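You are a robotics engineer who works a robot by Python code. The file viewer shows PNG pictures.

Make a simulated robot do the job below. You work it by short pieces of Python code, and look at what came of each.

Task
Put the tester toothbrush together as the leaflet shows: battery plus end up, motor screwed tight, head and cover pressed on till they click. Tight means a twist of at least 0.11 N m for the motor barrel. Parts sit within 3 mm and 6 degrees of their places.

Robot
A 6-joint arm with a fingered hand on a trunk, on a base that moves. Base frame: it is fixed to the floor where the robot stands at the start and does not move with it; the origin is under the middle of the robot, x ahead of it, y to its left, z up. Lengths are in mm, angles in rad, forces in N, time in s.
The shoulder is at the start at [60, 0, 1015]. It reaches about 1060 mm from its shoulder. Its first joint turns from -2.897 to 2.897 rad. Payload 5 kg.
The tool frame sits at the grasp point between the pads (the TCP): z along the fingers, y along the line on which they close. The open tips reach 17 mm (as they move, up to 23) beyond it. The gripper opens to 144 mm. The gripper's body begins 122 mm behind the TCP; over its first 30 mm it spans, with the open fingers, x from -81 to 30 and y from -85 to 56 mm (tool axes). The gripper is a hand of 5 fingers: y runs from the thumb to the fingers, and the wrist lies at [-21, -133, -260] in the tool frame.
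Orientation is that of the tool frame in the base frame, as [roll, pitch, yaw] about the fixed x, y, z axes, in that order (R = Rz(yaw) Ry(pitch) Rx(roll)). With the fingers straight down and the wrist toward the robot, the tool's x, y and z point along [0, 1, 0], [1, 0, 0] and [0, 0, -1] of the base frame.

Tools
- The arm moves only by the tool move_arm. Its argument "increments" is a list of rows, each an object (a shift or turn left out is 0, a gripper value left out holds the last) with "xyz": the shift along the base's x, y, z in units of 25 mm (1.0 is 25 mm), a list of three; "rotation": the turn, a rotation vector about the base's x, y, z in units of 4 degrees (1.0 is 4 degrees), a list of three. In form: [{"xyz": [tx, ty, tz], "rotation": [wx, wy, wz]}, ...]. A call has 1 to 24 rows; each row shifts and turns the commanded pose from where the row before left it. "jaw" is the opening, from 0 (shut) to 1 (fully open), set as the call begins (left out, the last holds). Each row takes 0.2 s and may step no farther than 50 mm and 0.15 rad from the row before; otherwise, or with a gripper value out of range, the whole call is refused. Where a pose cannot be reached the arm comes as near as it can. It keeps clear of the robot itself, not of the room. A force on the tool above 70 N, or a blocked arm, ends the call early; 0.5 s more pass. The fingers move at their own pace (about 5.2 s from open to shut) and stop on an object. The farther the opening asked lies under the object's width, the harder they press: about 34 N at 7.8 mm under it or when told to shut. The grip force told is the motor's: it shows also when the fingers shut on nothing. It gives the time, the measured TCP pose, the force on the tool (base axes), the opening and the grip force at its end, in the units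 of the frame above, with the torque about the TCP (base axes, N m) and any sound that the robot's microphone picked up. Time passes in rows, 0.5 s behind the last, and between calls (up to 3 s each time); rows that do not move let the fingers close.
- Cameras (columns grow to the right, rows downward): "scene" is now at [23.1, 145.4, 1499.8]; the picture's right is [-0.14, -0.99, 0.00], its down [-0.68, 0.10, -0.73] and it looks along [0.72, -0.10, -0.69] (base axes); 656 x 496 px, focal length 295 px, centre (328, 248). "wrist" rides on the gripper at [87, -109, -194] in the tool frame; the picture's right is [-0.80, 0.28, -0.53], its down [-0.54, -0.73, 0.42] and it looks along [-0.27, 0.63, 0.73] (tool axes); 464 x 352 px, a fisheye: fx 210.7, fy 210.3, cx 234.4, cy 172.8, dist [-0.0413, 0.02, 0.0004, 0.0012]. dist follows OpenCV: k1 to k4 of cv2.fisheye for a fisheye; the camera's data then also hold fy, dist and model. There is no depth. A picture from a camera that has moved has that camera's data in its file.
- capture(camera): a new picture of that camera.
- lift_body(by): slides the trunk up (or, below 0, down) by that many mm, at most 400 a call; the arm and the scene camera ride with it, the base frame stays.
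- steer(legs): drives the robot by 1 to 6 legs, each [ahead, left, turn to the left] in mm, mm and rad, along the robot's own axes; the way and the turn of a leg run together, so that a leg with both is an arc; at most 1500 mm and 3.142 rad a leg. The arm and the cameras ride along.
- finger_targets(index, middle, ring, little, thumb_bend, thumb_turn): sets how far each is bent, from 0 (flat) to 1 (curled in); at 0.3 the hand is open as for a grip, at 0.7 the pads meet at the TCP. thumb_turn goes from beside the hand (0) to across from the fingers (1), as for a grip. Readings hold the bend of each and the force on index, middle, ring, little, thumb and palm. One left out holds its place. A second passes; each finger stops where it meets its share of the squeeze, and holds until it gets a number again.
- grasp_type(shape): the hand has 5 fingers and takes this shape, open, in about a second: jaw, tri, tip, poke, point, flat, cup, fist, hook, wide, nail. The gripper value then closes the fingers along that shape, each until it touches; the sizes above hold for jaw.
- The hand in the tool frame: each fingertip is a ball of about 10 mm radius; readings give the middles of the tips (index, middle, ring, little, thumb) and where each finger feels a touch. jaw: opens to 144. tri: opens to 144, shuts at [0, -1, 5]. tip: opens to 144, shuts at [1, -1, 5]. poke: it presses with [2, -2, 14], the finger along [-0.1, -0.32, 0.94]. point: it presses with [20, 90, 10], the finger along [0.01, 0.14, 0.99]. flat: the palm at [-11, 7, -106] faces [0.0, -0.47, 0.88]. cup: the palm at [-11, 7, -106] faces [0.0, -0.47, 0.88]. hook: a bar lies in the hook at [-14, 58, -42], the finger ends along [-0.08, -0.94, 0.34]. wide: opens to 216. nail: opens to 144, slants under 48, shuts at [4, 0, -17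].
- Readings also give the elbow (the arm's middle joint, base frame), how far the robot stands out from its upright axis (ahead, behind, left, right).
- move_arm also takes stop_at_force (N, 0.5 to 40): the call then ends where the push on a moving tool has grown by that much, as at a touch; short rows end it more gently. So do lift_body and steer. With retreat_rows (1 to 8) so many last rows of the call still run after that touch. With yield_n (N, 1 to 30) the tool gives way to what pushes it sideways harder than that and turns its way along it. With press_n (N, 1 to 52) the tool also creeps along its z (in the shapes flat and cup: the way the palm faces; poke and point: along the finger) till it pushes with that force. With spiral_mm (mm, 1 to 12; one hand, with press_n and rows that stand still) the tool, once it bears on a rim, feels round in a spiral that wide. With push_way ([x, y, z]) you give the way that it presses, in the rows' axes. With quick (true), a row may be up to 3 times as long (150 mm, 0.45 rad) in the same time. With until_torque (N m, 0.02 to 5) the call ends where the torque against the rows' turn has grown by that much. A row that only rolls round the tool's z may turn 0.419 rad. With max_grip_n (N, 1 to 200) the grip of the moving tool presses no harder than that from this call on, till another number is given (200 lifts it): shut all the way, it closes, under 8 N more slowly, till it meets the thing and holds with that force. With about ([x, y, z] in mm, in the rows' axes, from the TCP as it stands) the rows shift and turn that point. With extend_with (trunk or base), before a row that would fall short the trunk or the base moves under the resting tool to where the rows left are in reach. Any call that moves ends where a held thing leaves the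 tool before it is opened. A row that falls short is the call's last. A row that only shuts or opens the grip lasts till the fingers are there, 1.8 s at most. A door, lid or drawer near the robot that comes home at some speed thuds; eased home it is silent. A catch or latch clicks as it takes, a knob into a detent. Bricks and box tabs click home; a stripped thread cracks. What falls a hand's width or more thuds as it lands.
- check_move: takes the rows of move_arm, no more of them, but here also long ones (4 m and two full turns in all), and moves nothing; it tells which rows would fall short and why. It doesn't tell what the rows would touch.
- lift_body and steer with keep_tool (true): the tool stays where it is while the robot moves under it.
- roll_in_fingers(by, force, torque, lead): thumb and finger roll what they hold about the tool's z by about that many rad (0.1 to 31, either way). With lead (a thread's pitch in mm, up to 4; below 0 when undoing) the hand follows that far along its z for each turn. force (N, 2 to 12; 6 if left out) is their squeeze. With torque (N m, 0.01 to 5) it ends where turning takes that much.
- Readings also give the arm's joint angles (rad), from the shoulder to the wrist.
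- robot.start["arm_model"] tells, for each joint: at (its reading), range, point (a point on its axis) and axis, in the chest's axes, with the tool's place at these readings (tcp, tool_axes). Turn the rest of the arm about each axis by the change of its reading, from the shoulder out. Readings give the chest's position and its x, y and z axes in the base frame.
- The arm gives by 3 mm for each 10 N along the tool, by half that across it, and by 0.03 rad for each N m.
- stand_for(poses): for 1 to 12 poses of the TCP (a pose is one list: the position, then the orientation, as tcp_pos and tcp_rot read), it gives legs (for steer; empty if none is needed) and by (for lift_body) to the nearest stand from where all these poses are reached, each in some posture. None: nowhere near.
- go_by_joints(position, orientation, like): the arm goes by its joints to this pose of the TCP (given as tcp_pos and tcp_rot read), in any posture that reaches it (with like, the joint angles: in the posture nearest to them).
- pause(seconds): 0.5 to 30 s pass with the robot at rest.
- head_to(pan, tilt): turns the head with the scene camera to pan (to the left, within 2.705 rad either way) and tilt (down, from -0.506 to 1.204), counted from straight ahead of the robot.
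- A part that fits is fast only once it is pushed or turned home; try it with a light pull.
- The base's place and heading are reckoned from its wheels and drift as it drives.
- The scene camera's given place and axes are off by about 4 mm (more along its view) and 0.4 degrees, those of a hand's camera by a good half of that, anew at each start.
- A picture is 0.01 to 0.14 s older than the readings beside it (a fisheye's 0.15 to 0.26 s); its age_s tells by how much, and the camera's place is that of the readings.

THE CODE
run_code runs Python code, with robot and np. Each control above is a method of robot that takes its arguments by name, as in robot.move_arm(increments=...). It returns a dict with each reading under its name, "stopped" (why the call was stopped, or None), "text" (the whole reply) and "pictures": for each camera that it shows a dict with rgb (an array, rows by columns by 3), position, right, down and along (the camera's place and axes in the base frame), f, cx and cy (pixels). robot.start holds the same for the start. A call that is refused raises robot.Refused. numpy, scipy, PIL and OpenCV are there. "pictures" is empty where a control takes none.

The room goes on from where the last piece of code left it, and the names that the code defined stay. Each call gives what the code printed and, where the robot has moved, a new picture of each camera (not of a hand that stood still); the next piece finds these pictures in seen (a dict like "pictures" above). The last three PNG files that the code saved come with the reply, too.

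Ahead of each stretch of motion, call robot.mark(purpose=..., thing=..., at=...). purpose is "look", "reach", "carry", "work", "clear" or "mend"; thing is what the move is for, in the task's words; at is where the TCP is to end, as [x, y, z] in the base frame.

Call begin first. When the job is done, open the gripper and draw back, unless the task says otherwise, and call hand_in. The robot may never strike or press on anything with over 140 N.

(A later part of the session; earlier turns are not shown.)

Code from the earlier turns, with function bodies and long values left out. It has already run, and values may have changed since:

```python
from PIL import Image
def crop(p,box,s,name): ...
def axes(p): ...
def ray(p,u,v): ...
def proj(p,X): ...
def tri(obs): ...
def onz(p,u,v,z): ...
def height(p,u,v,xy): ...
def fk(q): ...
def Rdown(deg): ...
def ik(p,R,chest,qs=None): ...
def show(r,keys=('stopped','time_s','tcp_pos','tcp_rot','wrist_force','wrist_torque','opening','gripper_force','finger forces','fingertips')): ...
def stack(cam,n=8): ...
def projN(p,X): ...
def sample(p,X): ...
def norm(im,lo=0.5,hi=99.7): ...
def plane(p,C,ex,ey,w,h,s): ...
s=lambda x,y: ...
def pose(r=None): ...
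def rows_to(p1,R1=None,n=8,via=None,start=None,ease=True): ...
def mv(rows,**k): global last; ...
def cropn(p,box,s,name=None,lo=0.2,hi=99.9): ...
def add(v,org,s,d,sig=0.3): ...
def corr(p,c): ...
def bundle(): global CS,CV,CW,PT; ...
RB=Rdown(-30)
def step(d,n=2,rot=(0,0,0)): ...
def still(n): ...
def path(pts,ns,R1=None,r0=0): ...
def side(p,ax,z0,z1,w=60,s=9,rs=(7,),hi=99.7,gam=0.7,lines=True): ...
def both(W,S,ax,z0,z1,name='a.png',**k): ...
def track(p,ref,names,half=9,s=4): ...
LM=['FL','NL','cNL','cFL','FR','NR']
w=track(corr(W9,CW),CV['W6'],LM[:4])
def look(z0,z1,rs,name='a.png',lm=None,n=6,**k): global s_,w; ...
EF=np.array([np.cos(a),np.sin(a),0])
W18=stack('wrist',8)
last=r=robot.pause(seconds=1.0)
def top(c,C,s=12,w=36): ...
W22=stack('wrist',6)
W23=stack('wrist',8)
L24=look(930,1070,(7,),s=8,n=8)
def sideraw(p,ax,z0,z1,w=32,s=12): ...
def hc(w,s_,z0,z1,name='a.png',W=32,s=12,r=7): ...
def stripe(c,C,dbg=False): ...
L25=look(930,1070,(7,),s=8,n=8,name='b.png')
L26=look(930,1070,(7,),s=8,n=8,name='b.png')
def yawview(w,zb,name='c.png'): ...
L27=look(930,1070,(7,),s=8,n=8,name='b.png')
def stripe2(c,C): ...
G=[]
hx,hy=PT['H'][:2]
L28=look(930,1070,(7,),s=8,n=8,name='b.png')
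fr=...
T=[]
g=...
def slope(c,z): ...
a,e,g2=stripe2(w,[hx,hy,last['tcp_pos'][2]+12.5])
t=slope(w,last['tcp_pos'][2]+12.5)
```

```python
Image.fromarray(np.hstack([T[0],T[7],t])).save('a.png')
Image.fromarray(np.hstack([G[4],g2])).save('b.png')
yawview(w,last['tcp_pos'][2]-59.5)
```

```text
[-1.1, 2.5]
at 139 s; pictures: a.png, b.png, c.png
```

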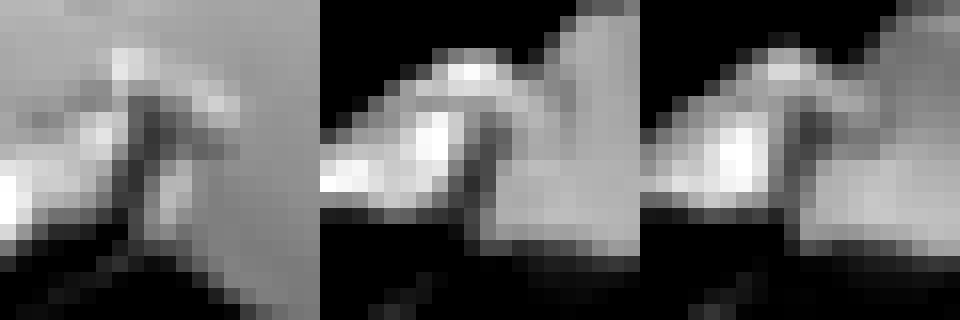

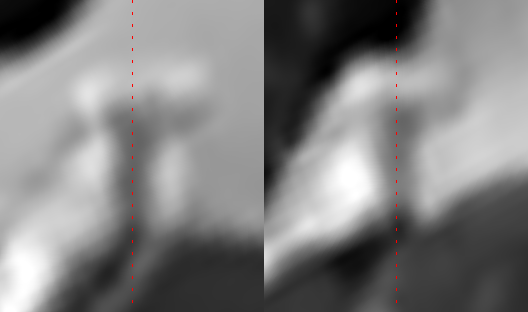

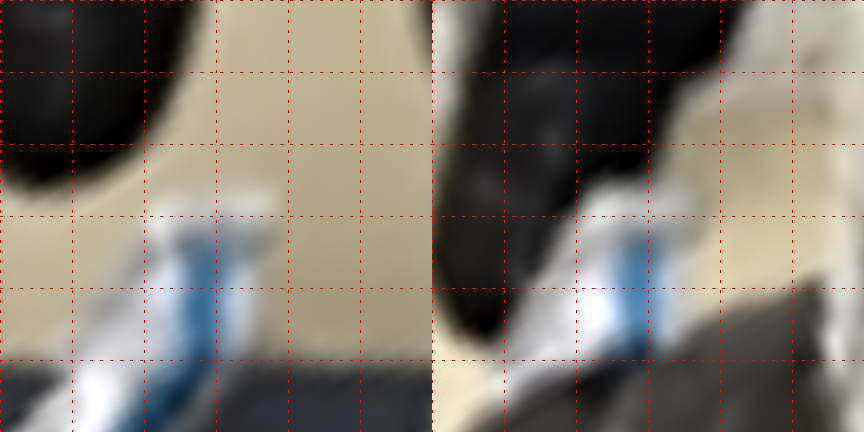

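```python
robot.mark(purpose='work',thing='head',at=[743.5,227,1015])
r=mv(step([0,-0.3,-15],15),stop_at_force=14)
print(r['text'][:400])
L30=look(930,1070,(7,),s=8,n=8,name='b.png')
t=slope(w,last['tcp_pos'][2]+12.5)
yawview(w,956)
```

```text
stopped None
time_s 142.0
tcp_pos [741.7, 225.9, 1015.1]
tcp_rot [3.115, -0.016, 1.738]
wrist_force [-0.8, 1.0, 17.2]
wrist_torque [0.05, -0.05, 0.0]
opening 9.8
gripper_force 23.7
finger forces [25.2, 0.0, 0.1, 0.0, 25.7, 0.1]
fingertips [[2.2, 12.2, 4.6], [-11.7, -2.8, -84.0], [-35.6, -5.6, -92.1], [-53.0, -7.0, -99.8], [1.1, -15.3, 3.1]]
* touch [[1.9, 6.3, 4.5], None, None, None, [1.1, -6.8, 3.6]]
* joints allow a turn about the tool's z of [1.745, -1.92]
* heard snap
time_s: 142.0
tcp_pos: [741.7, 225.9, 1015.1]
tcp_rot: [3.115, -0.016, 1.738]
wrist_force: [-0.8, 1.0, 17.2]
wrist_torque: [0.05, -0.05, 0.0]
opening: 9.8
gripper_force: 23.7
shape: tip
bend: [0.68, 1.0, 1.0, 1.0, 0.67, 1.0]
finger forces: [25.2, 0.0, 0.1, 0.0, 25.7, 0.1]
fingertips: [[2.2, 12.2, 4.6], [-11.7, -2.8, -84.0], [-35.6, -5.6, -92.1], [-53.0, -7.0, -99.8], [1.1, -15.3, 3.1]]
touch: [[1.
  FL 0.97 [-1.5 -2. ];  NL 0.98 [-0.75 -2.25];  cNL 0.96 [-0.25 -2.5 ];  cFL 0.98 [-1.   -2.25];
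  FL 0.99 [-0.25  0.25];  NL 0.99 [-0.25  0.25];  cNL 1.0 [-0.25  0.25];  cFL 1.0 [0.   0.25];  FR 0.99 [0. 0.];  NR 0.99 [0.  0.5];
right = [-0.431 -0.902  0.   ] elev 56.0
right = [ 0.1   -0.995  0.   ] elev 32.7
expected -0.338 got -0.449 [236.46 237.04 236.77 236.22 235.7  235.53 234.87 234.27 234.23 237.92]
[-1.9, -1.0]
at 142 s; pictures: scene, wrist, b.png, c.png
```

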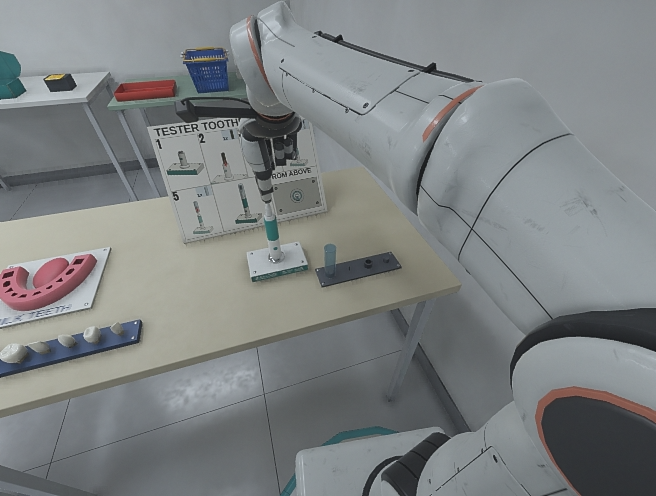

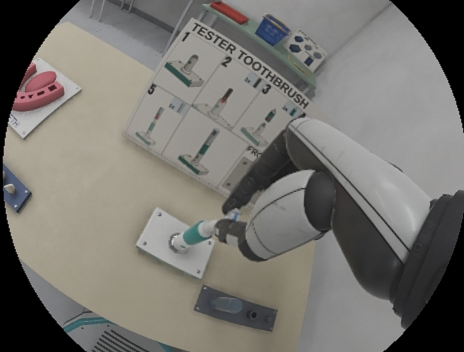

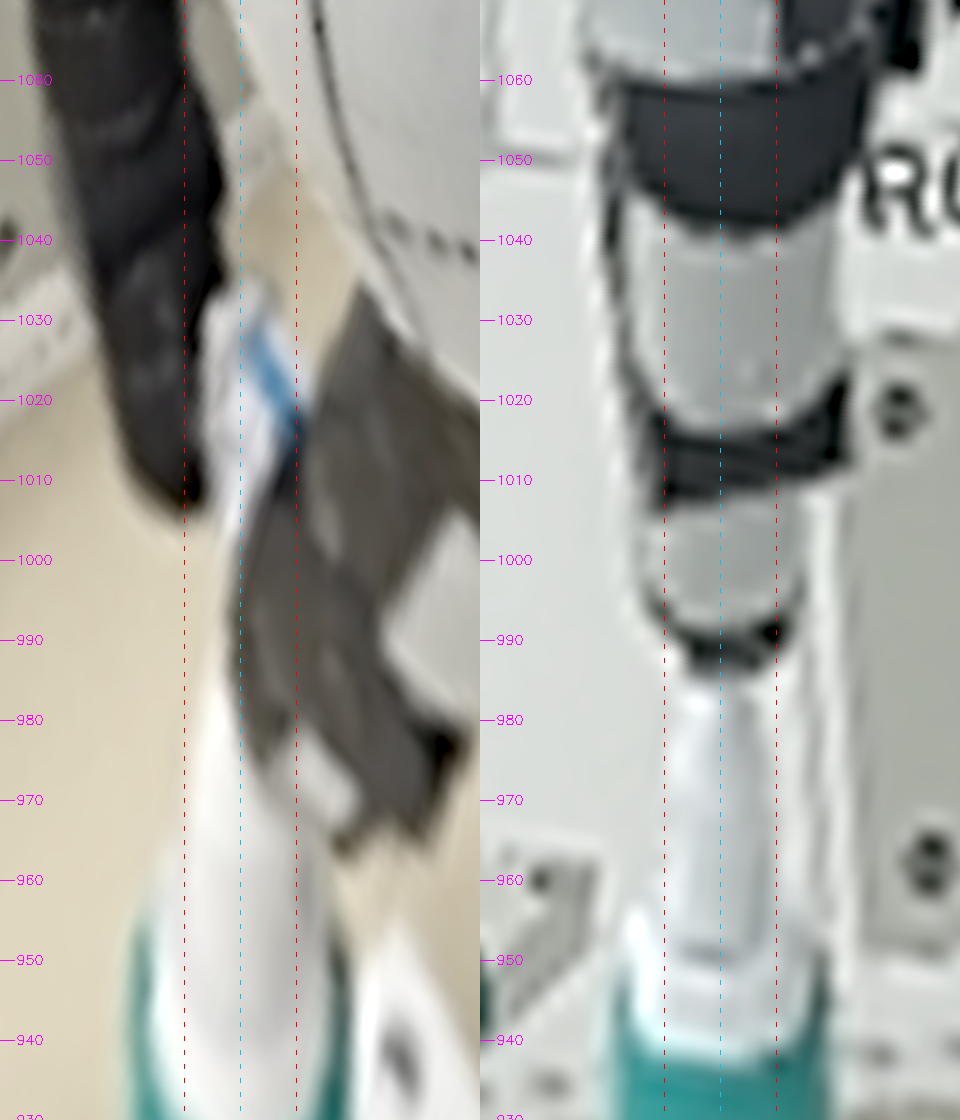

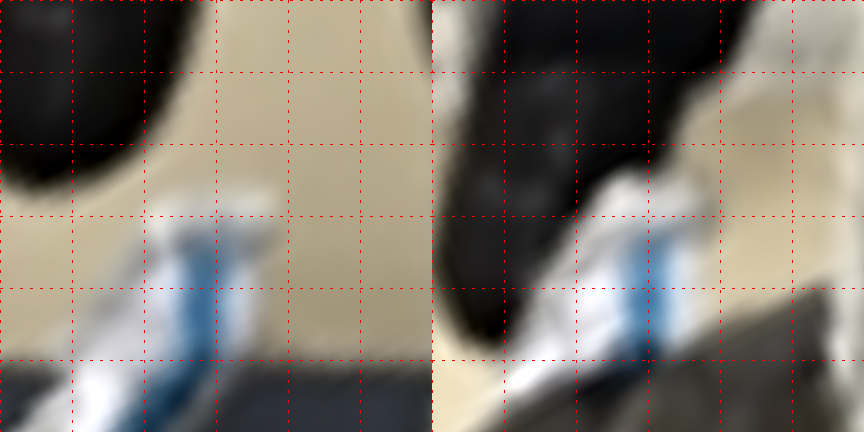

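```python
robot.mark(purpose='work',thing='head',at=[742,226,1017])
r=mv(step([0,0,8],8)+still(2),stop_at_force=23)
```

```text
stopped None
time_s 144.2
tcp_pos [742.7, 226.9, 1016.8]
tcp_rot [3.123, -0.014, 1.735]
wrist_force [0.4, 1.2, 3.2]
wrist_torque [0.03, -0.03, 0.02]
opening 9.7
gripper_force 24.0
finger forces [23.5, 0.0, 0.1, 0.0, 22.8, 0.0]
fingertips [[2.2, 12.2, 4.6], [-11.7, -2.8, -84.0], [-35.6, -5.6, -92.1], [-53.0, -7.0, -99.8], [1.1, -15.3, 3.1]]
* mean force [0.46, 1.2, 2.96]
* touch [[1.9, 6.2, 5.6], None, None, None, [0.3, -6.5, 2.7]]
* joints allow a turn about the tool's z of [1.745, -1.92]
at 144 s; pictures: scene, wrist
```

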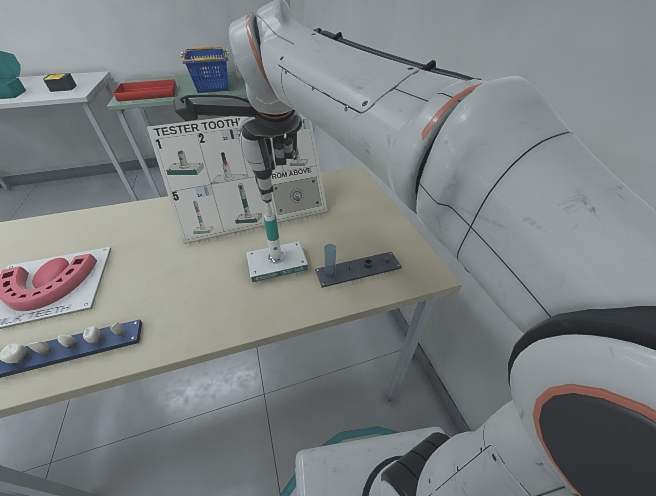

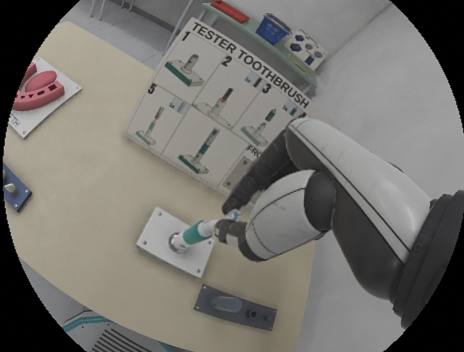

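```python
r=mv(step([0,0,4.5],6)+still(2),stop_at_force=9)
```

```text
stopped None
time_s 146.0
tcp_pos [743.1, 225.6, 1017.4]
tcp_rot [3.127, -0.013, 1.737]
wrist_force [1.0, 0.4, -7.0]
wrist_torque [0.01, -0.01, 0.0]
opening 9.8
gripper_force 24.0
finger forces [22.2, 0.0, 0.0, 0.0, 21.3, 0.1]
fingertips [[2.2, 12.2, 4.6], [-11.7, -2.8, -84.0], [-35.6, -5.6, -92.1], [-53.0, -7.0, -99.8], [1.1, -15.3, 3.1]]
* mean force [0.52, 0.79, -4.88]
* touch [[2.1, 6.4, 4.6], None, None, None, [1.4, -6.8, 3.2]]
* joints allow a turn about the tool's z of [1.745, -1.92]
at 146 s; pictures: scene, wrist
```

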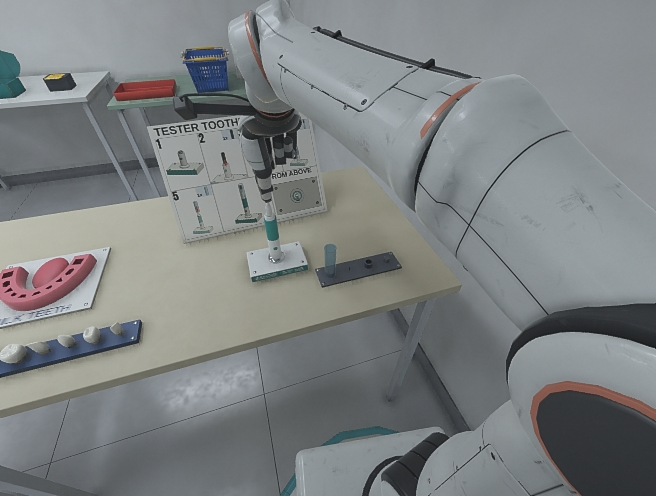

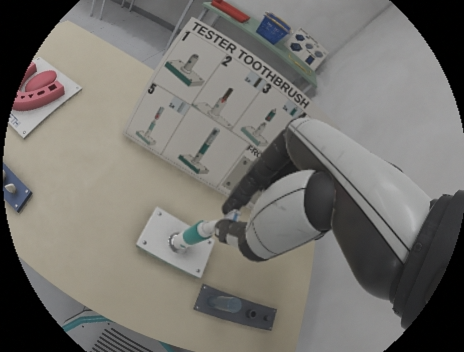

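```python
robot.mark(purpose='clear',thing='head',at=[742,222,1052])
r=mv(still(1),jaw=52/144)
tgt=np.array([681.6,101.5,871])-RB@np.array([.2,-0.5,0])
robot.mark(purpose='reach',thing='cover',at=tgt.tolist())
rows=path([[742,221,1052],[722,178,1052],[690,115,970],[tgt[0],tgt[1],920]],[4,3,5,5],RB,r0=4)
r=mv(rows+still(1))
W31=stack('wrist',8);S31=stack('scene',8);R31=last
p,R=pose(); ax=p+R@np.array([.2,-0.5,5])
both(corr(W31,CW),corr(S31,CS),ax,780,920,rs=(13.5,),s=8)
w=track(corr(W31,CW),CV['W2'],['FR','NR','FL','NL']); s_=track(corr(S31,CS),CV['S6'],LM)
both(w,s_,PT['H'],930,1050,rs=(7,),s=9,name='b.png')
yawview(w,956)
```

```text
stopped None
time_s 148.8
tcp_pos [742.6, 225.6, 1017.7]
tcp_rot [3.127, -0.013, 1.737]
wrist_force [0.1, 0.7, -0.1]
wrist_torque [-0.01, 0.01, 0.01]
opening 52.1
gripper_force 0.0
finger forces [0.0, 0.0, 0.1, 0.0, 0.0, 0.0]
fingertips [[-0.2, 36.6, 5.7], [-12.1, -6.5, -66.6], [-34.8, -9.0, -80.0], [-51.9, -11.5, -89.6], [-0.5, -38.5, 3.7]]
* mean force [0.05, 0.04, -0.49]
* joints allow a turn about the tool's z of [1.745, -1.92]
stopped None
time_s 153.2
tcp_pos [681.3, 101.8, 920.2]
tcp_rot [3.14, 0.002, 1.045]
wrist_force [0.0, -0.9, -0.2]
wrist_torque [0.03, 0.04, -0.02]
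opening 52.1
gripper_force 0.0
finger forces [0.1, 0.1, 0.1, 0.1, 0.0, 0.0]
fingertips [[-0.2, 36.6, 5.7], [-12.1, -6.5, -66.6], [-34.8, -9.7, -79.2], [-51.3, -11.2, -87.9], [-0.5, -38.5, 3.7]]
* joints allow a turn about the tool's z of [1.92, -2.618]
right = [-0.927 -0.376  0.   ] elev 61.7
right = [-0.154 -0.988  0.   ] elev 45.8
  FR 0.95 [-0.25  1.5 ];  NR 0.93 [0.25 1.75];  FL 0.94 [0.   1.25];  NL 0.81 [ 5.75 -8.  ];
  FL 0.99 [-0.25  0.25];  NL 0.98 [-0.25  0.  ];  cNL 1.0 [-0.25  0.  ];  cFL 0.99 [-0.25  0.25];  FR 0.98 [0.   0.25];  NR 0.98 [0.  0.5];
right = [-0.015 -1.     0.   ] elev 47.6
right = [ 0.1   -0.995  0.   ] elev 33.5
[-2.0, -7.7]
at 153 s; pictures: scene, wrist, a.png, b.png, c.png
```

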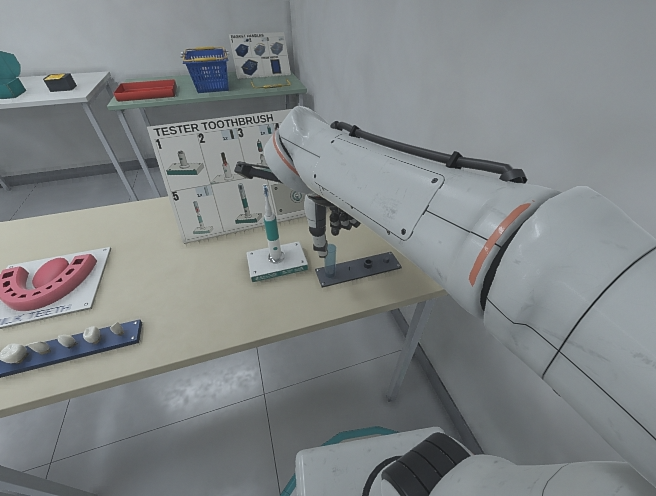

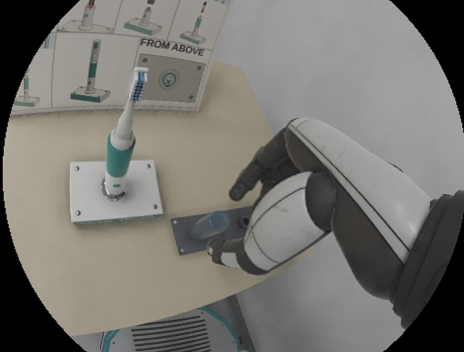

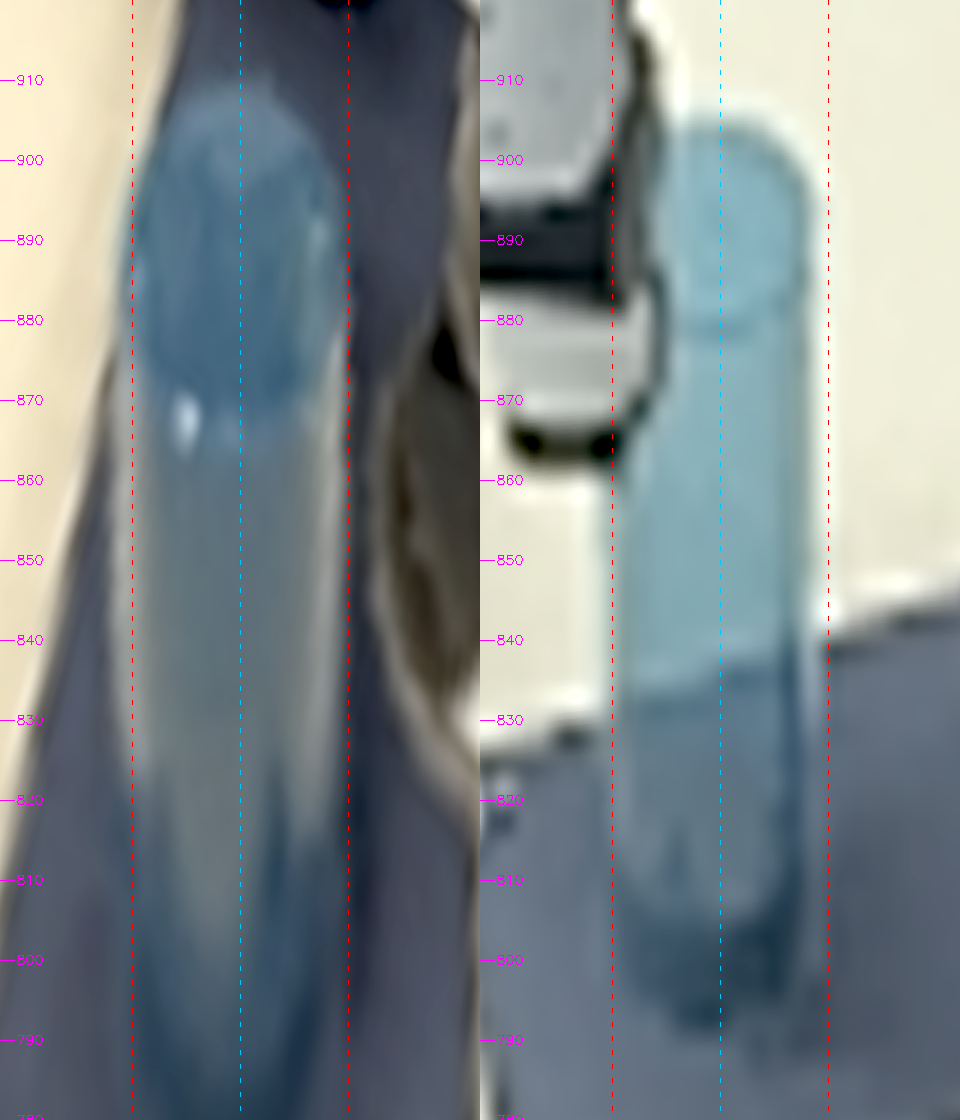

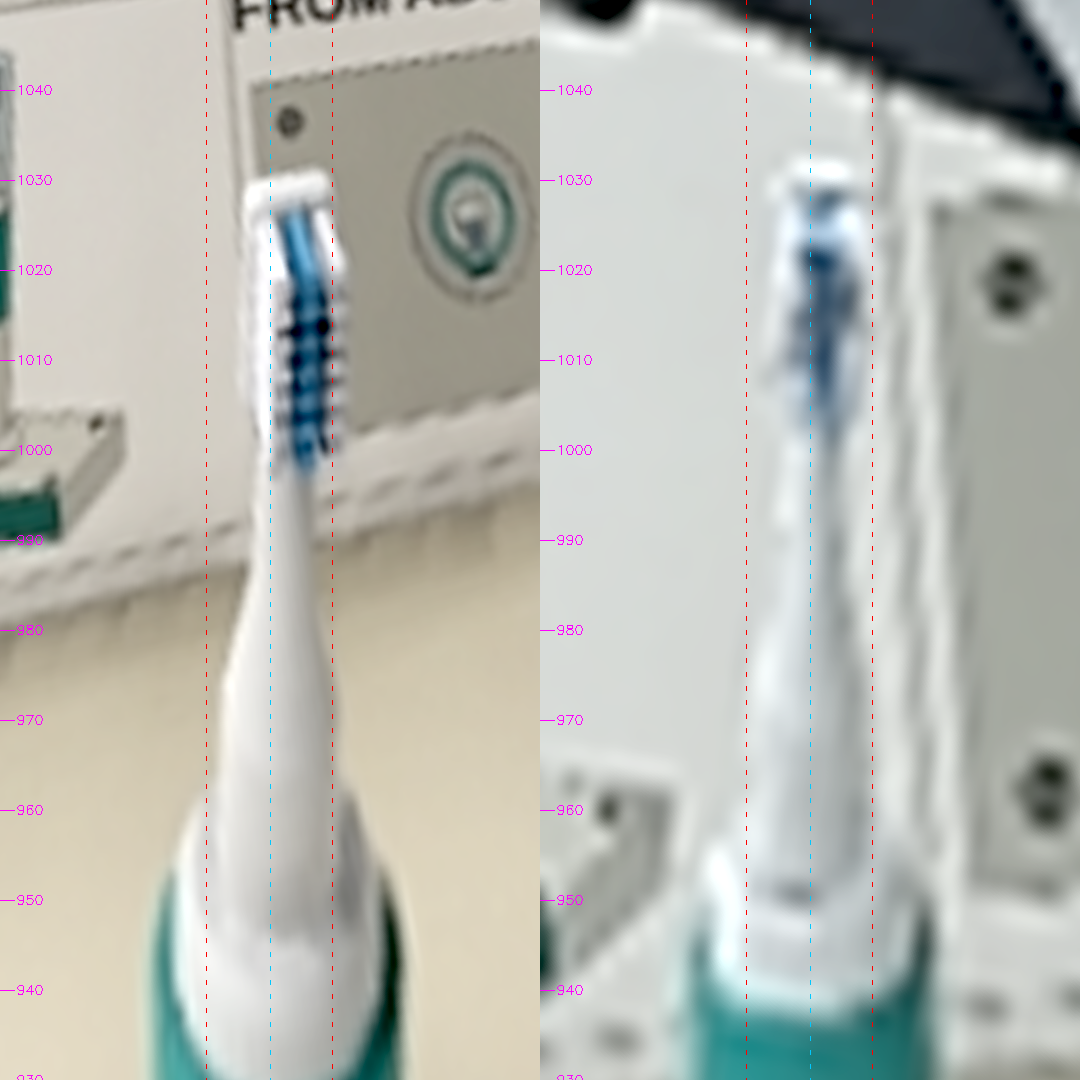

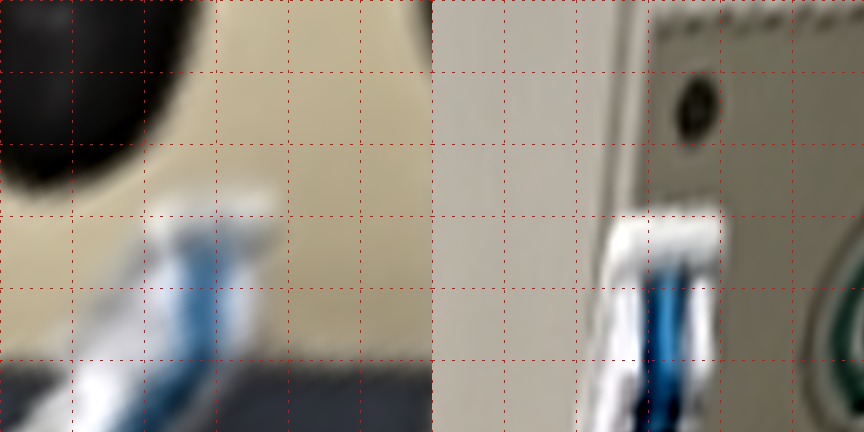

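```python
r=mv(rows_to([682.0,102.2,871],None,n=6)+still(1))
W32=stack('wrist',6);S32=stack('scene',4);R32=last
p,R=pose(); ax=p+R@np.array([.2,-0.5,5])
both(corr(W32,CW),corr(S32,CS),ax,780,920,rs=(13.5,),s=8)
```

```text
stopped None
time_s 155.1
tcp_pos [682.6, 102.7, 871.7]
tcp_rot [3.14, 0.002, 1.045]
wrist_force [1.0, 1.0, 0.6]
wrist_torque [0.01, -0.01, -0.02]
opening 52.1
gripper_force 0.0
finger forces [0.0, 0.0, 0.1, 0.0, 0.0, 0.1]
fingertips [[-0.2, 36.6, 5.7], [-12.1, -6.5, -66.6], [-34.8, -9.7, -79.2], [-51.3, -11.2, -87.9], [-0.5, -38.5, 3.7]]
* joints allow a turn about the tool's z of [3.316, -2.618]
right = [-0.927 -0.376  0.   ] elev 56.6
right = [-0.152 -0.988  0.   ] elev 45.7
at 155 s; pictures: scene, wrist, a.png
```

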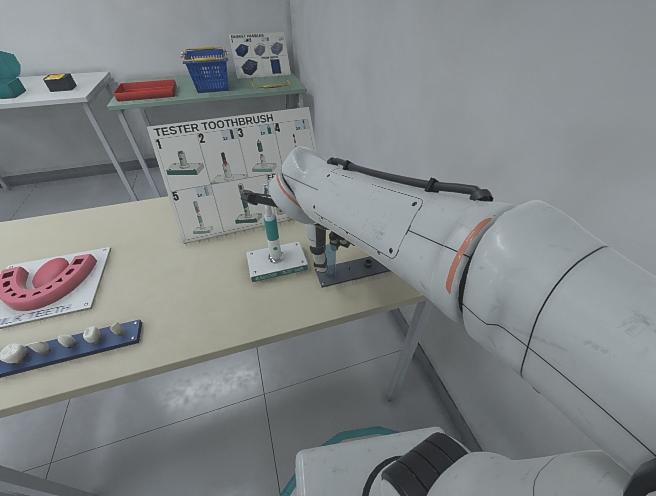

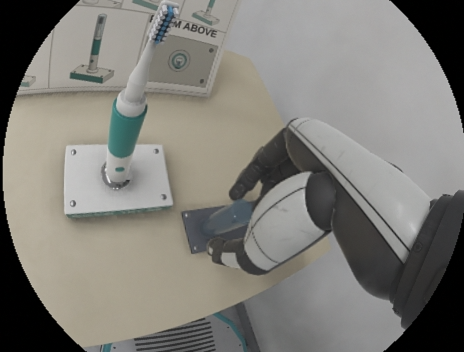

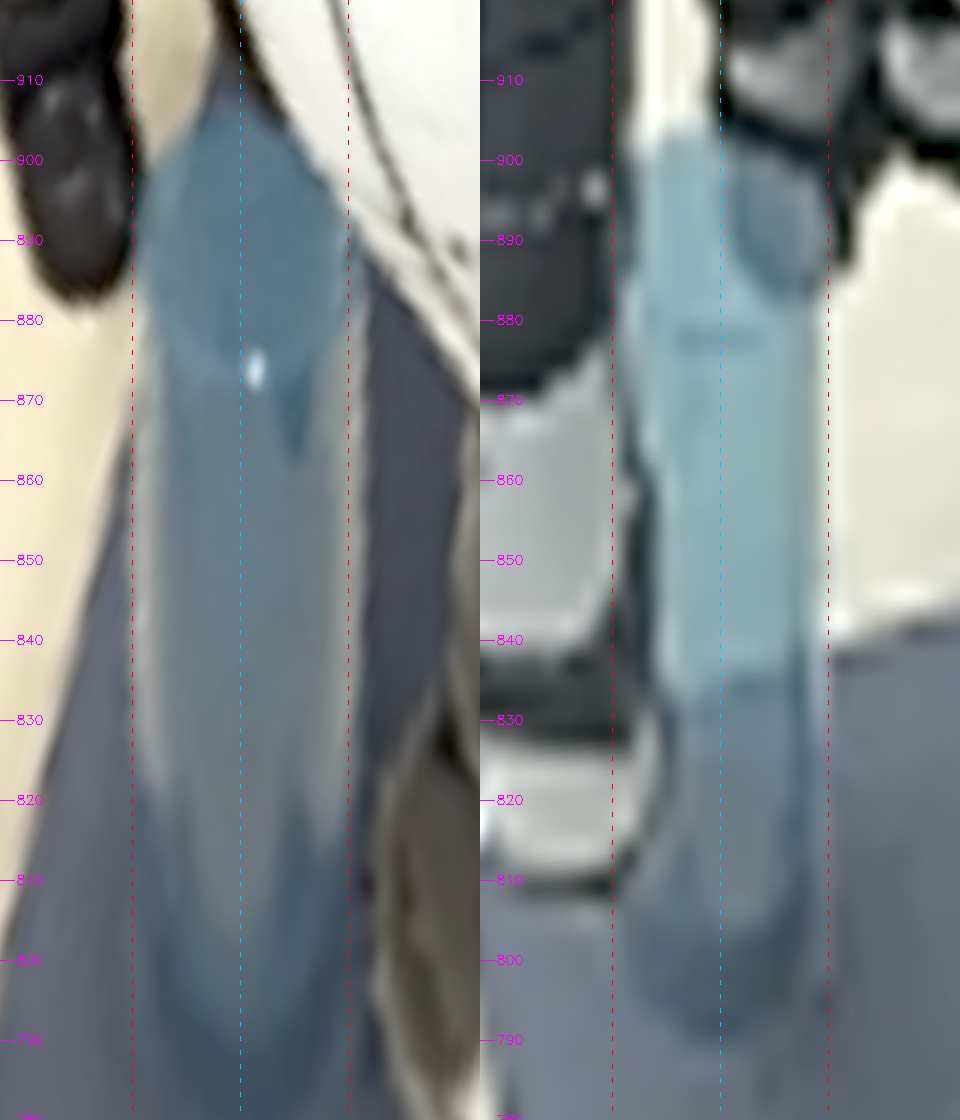

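```python
r=mv(step([-0.6,-1.0,0],1)+still(4),jaw=0,max_grip_n=16)
W33=stack('wrist',6);S33=stack('scene',4);R33=last
p,R=pose(); ax=p+R@np.array([.2,-0.5,5])
both(corr(W33,CW),corr(S33,CS),ax,780,920,rs=(13.5,),s=8)
```

```text
stopped None
time_s 156.5
tcp_pos [682.9, 101.7, 872.7]
tcp_rot [3.14, 0.002, 1.045]
wrist_force [0.0, -0.5, 1.1]
wrist_torque [0.0, 0.01, 0.02]
opening 19.1
gripper_force 13.6
finger forces [2.2, 0.1, 0.0, 0.1, 2.2, 0.0]
fingertips [[0.6, 20.4, 7.0], [-12.1, -6.5, -66.6], [-34.8, -9.7, -79.2], [-51.3, -11.2, -87.9], [0.3, -23.5, 4.8]]
* mean force [0.13, -0.43, 0.01]
* touch [[1.0, 12.9, 7.3], None, None, None, [-1.8, -13.5, 4.9]]
* joints allow a turn about the tool's z of [3.316, -2.618]
right = [-0.926 -0.378  0.   ] elev 56.8
right = [-0.154 -0.988  0.   ] elev 45.7
at 156 s; pictures: scene, wrist, a.png
```

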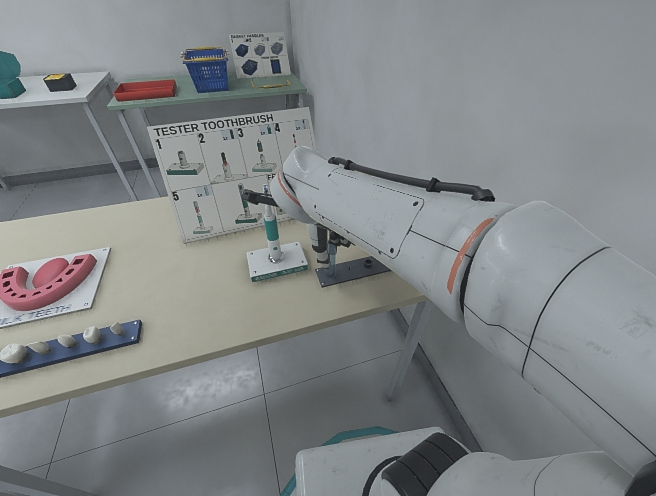

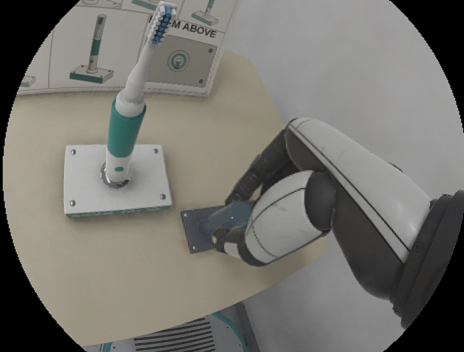

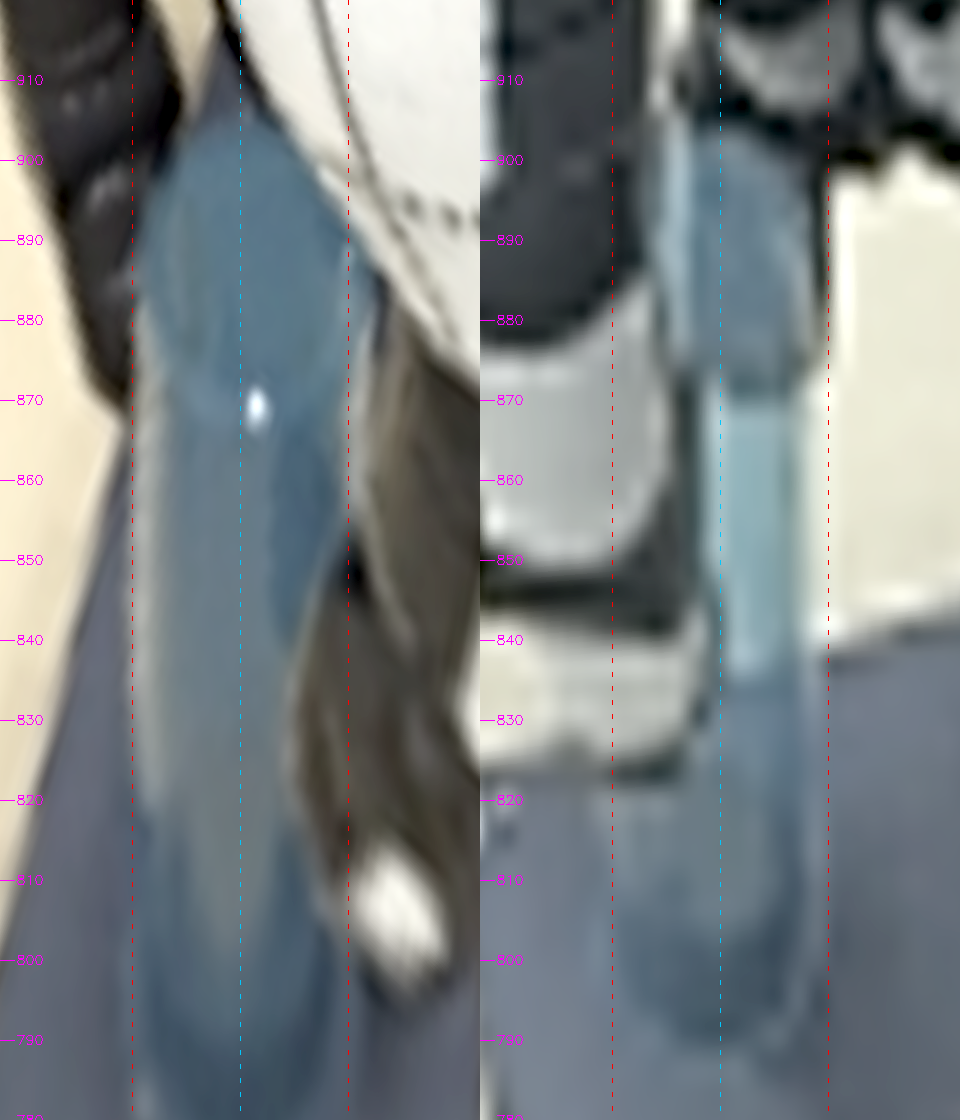

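```python
last=r=robot.pause(seconds=0.6); show(r)
assert min(r['finger forces'][0],r['finger forces'][4])>8
tgt=np.array([743.8,227.0,1111])
robot.mark(purpose='carry',thing='cover',at=[745,226.5,1026])
rows=path([[682.7,101.7,905],[686,108,1010],[708,152,1106],tgt],[6,4,5,6],RB,r0=6)
c=robot.check_move(increments=rows)['text']; print(c); assert 'every row' in c
r=mv(rows+still(2))
L34=look(990,1150,(13.5,),s=7,n=8)
cropn(w,(160,180,280,280),9,'b.png');
```

```text
stopped None
time_s 157.1
tcp_pos [682.9, 101.7, 872.4]
tcp_rot [3.138, 0.002, 1.045]
wrist_force [0.3, -0.4, 0.7]
wrist_torque [0.01, -0.04, 0.02]
opening 21.3
gripper_force 16.1
finger forces [14.8, 0.0, 0.0, 0.0, 14.6, 0.0]
fingertips [[0.8, 19.3, 5.5], [-11.9, -4.5, -75.4], [-34.7, -10.2, -85.9], [-50.9, -10.8, -95.1], [-0.1, -24.3, 4.2]]
* mean force [0.04, 0.09, -0.22]
* touch [[0.8, 12.2, 6.1], None, None, None, [-1.4, -14.9, 4.4]]
every row is in reach
fingertips at the last pose, as now bent (base frame): [[761.0, 218.0, 1105.0], [734.0, 218.0, 1187.0], [718.0, 201.0, 1197.0], [709.0, 187.0, 1206.0], [723.0, 238.0, 1107.0]]
stopped None
time_s 162.6
tcp_pos [743.9, 225.1, 1110.9]
tcp_rot [-3.141, -0.003, 1.046]
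wrist_force [-0.2, -0.1, -0.7]
wrist_torque [-0.01, -0.03, -0.02]
opening 21.6
gripper_force 15.8
finger forces [14.9, 0.0, 0.0, 0.0, 15.0, 0.1]
fingertips [[0.8, 19.3, 5.5], [-12.1, -3.2, -84.5], [-35.5, -5.7, -92.4], [-53.0, -8.2, -100.4], [1.0, -23.2, 4.6]]
* mean force [0.08, 0.03, -0.27]
* touch [[0.8, 12.1, 6.0], None, None, None, [-0.1, -14.5, 4.9]]
* joints allow a turn about the tool's z of [0.698, -2.269]
  FL 0.98 [0.75 1.  ];  NL 0.97 [1.25 1.5 ];  cNL 0.98 [1.   0.75];  cFL 0.99 [1.25 1.25];
  FL 1.0 [0.   0.25];  NL 1.0 [0.   0.25];  cNL 1.0 [0.   0.25];  cFL 1.0 [-0.25  0.25];  FR 1.0 [-0.25  0.25];  NR 0.99 [0.   0.25];
right = [-0.924 -0.383  0.   ] elev 60.1
right = [ 0.1   -0.995  0.   ] elev 27.2
at 163 s; pictures: scene, wrist, a.png, b.png
```

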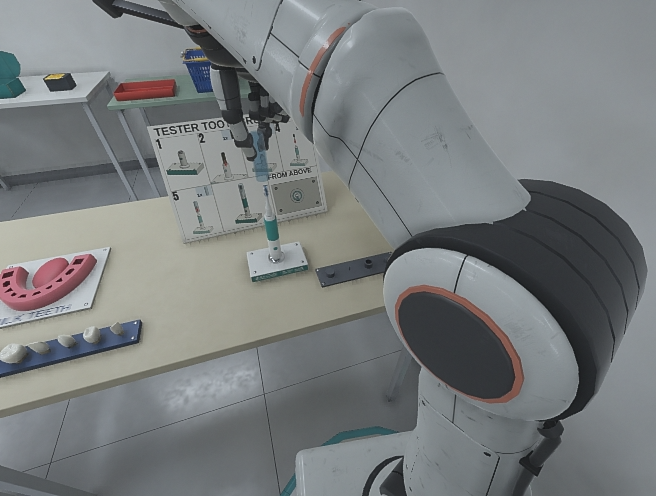

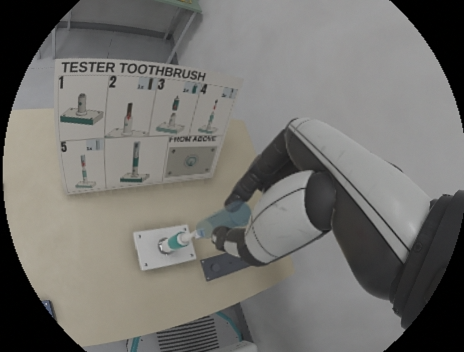

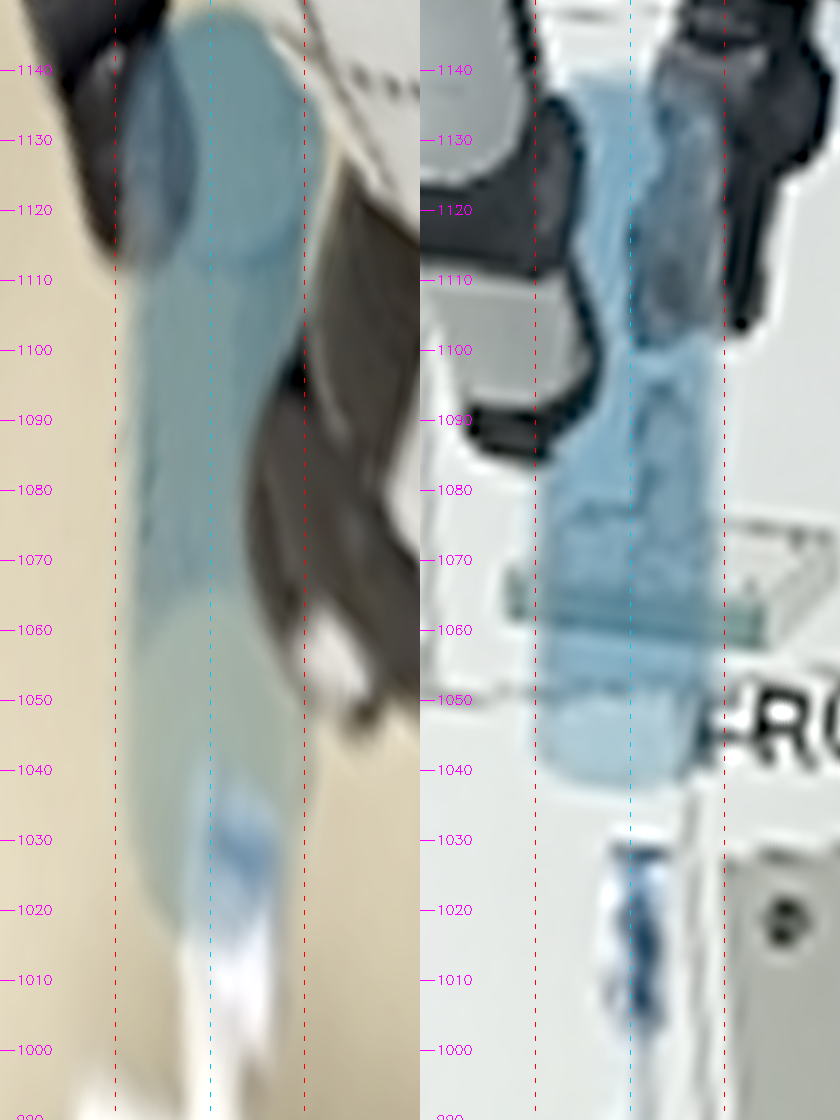

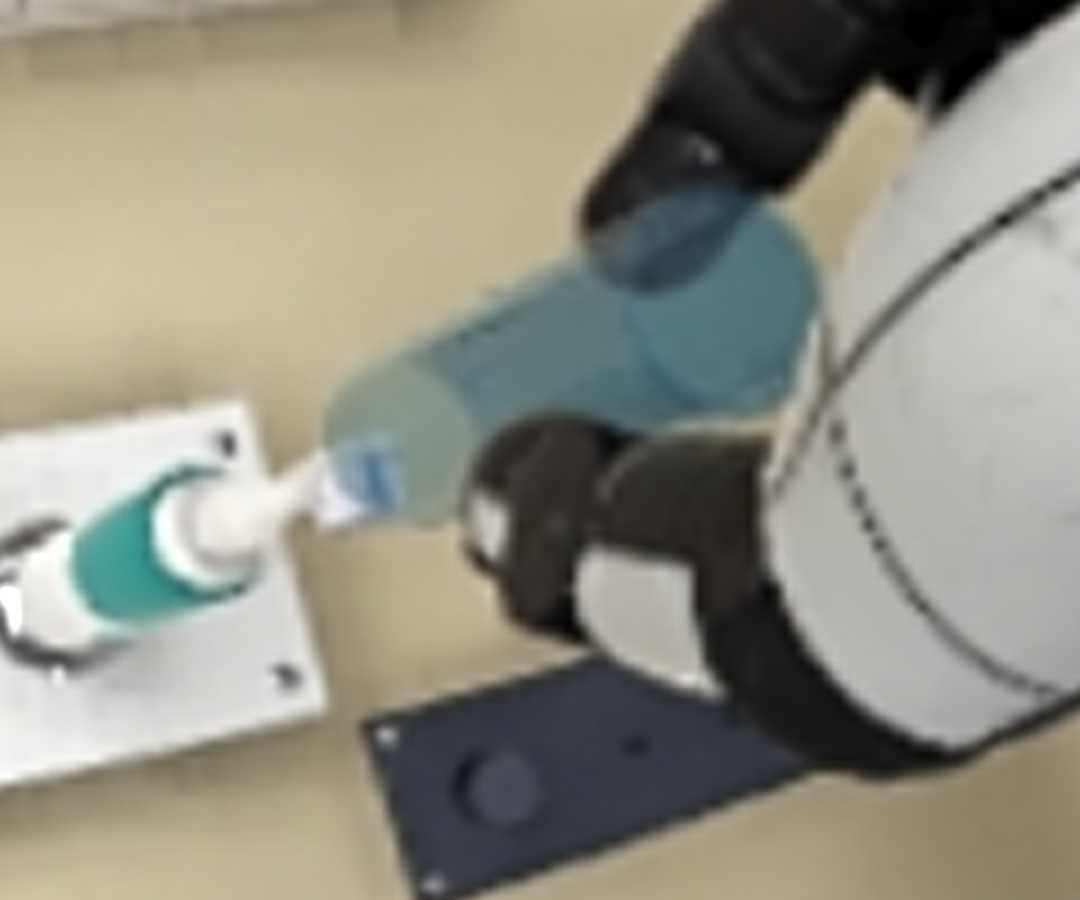

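```python
r=mv(step([0,-0.3,-10],2,rot=(-0.6,0,0))+step([0.3,0,-30],6)+step([1.0,0,-42],9),stop_at_force=3)
L35=look(920,1070,(13.5,),s=7,n=8)
```

```text
stopped None
time_s 166.4
tcp_pos [745.1, 225.7, 1029.4]
tcp_rot [3.14, 0.009, 1.046]
wrist_force [0.2, 1.0, -0.5]
wrist_torque [0.04, 0.0, 0.03]
opening 21.0
gripper_force 16.1
finger forces [15.0, 0.0, 0.1, 0.1, 15.1, 0.1]
fingertips [[0.8, 19.3, 5.5], [-12.1, -3.2, -84.5], [-35.5, -5.7, -92.4], [-53.0, -8.2, -100.4], [-0.3, -23.9, 4.0]]
* touch [[0.6, 11.0, 5.9], None, None, None, [0.5, -14.4, 4.4]]
* joints allow a turn about the tool's z of [0.873, -2.618]
  FL 0.98 [1.5 0. ];  NL 0.98 [2.   0.25];  cNL 0.98 [2.5  0.25];  cFL 0.99 [ 1.75 -0.75];
  FL 1.0 [-0.25  0.25];  NL 1.0 [0.   0.25];  cNL 1.0 [0.   0.25];  cFL 1.0 [-0.25  0.25];  FR 1.0 [-0.25  0.25];  NR 0.99 [0.   0.25];
right = [-0.93  -0.367  0.   ] elev 58.9
right = [ 0.1   -0.995  0.   ] elev 33.1
at 166 s; pictures: scene, wrist, a.png
```

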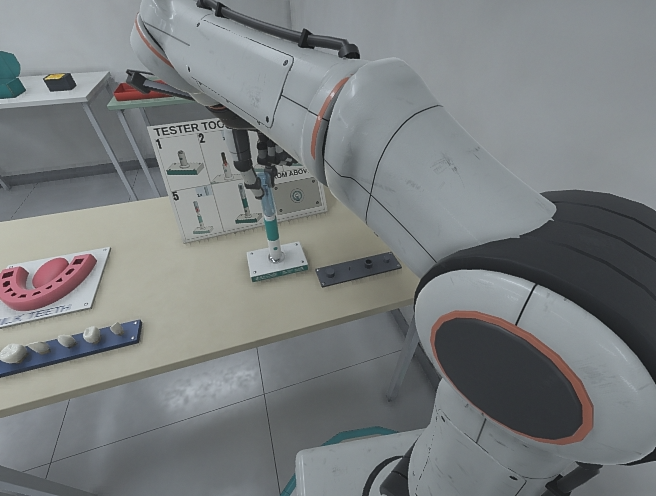

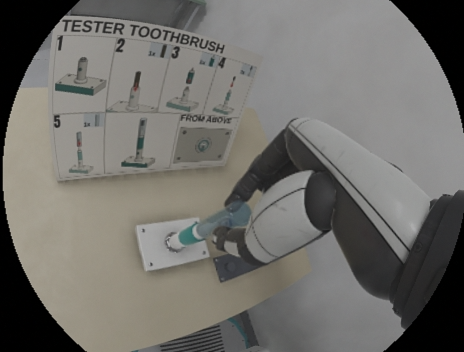

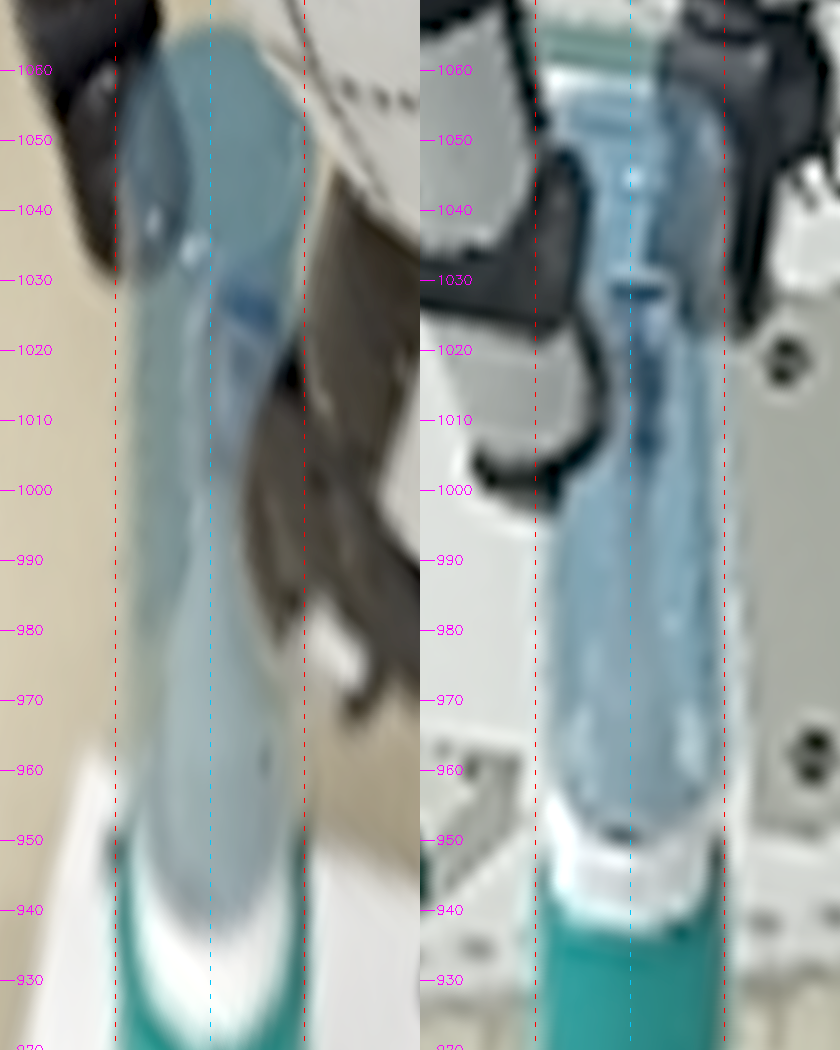

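```python
robot.mark(purpose='work',thing='cover',at=[745.3,226.2,1016])
r=mv(step([0.3,0.5,-1.5],2)+step([0,0,-15],11),stop_at_force=5,max_grip_n=22)
L36=look(920,1070,(13.5,),s=7,n=6)
```

```text
stopped None
time_s 169.3
tcp_pos [745.5, 226.1, 1013.9]
tcp_rot [3.14, 0.009, 1.046]
wrist_force [0.6, -0.3, 2.3]
wrist_torque [-0.03, 0.0, 0.03]
opening 21.0
gripper_force 22.8
finger forces [22.2, 0.0, 0.0, 0.0, 22.5, 0.1]
fingertips [[0.9, 20.0, 5.8], [-12.1, -3.2, -84.5], [-35.5, -5.7, -92.4], [-53.0, -8.2, -100.4], [-0.1, -22.8, 3.1]]
* touch [[1.1, 13.2, 6.4], None, None, None, [-0.1, -13.9, 3.2]]
* joints allow a turn about the tool's z of [1.047, -2.618]
* heard snap
  FL 0.99 [1.5 0.5];  NL 0.98 [1.75 0.5 ];  cNL 0.99 [1.75 0.5 ];  cFL 0.98 [1.5  0.25];
  FL 1.0 [0.   0.25];  NL 0.99 [-0.25  0.  ];  cNL 1.0 [-0.25  0.  ];  cFL 1.0 [-0.25  0.  ];  FR 1.0 [-0.25  0.25];  NR 0.99 [0.   0.25];
right = [-0.93  -0.368  0.   ] elev 56.9
right = [ 0.1   -0.995  0.   ] elev 33.1
at 169 s; pictures: scene, wrist, a.png
```

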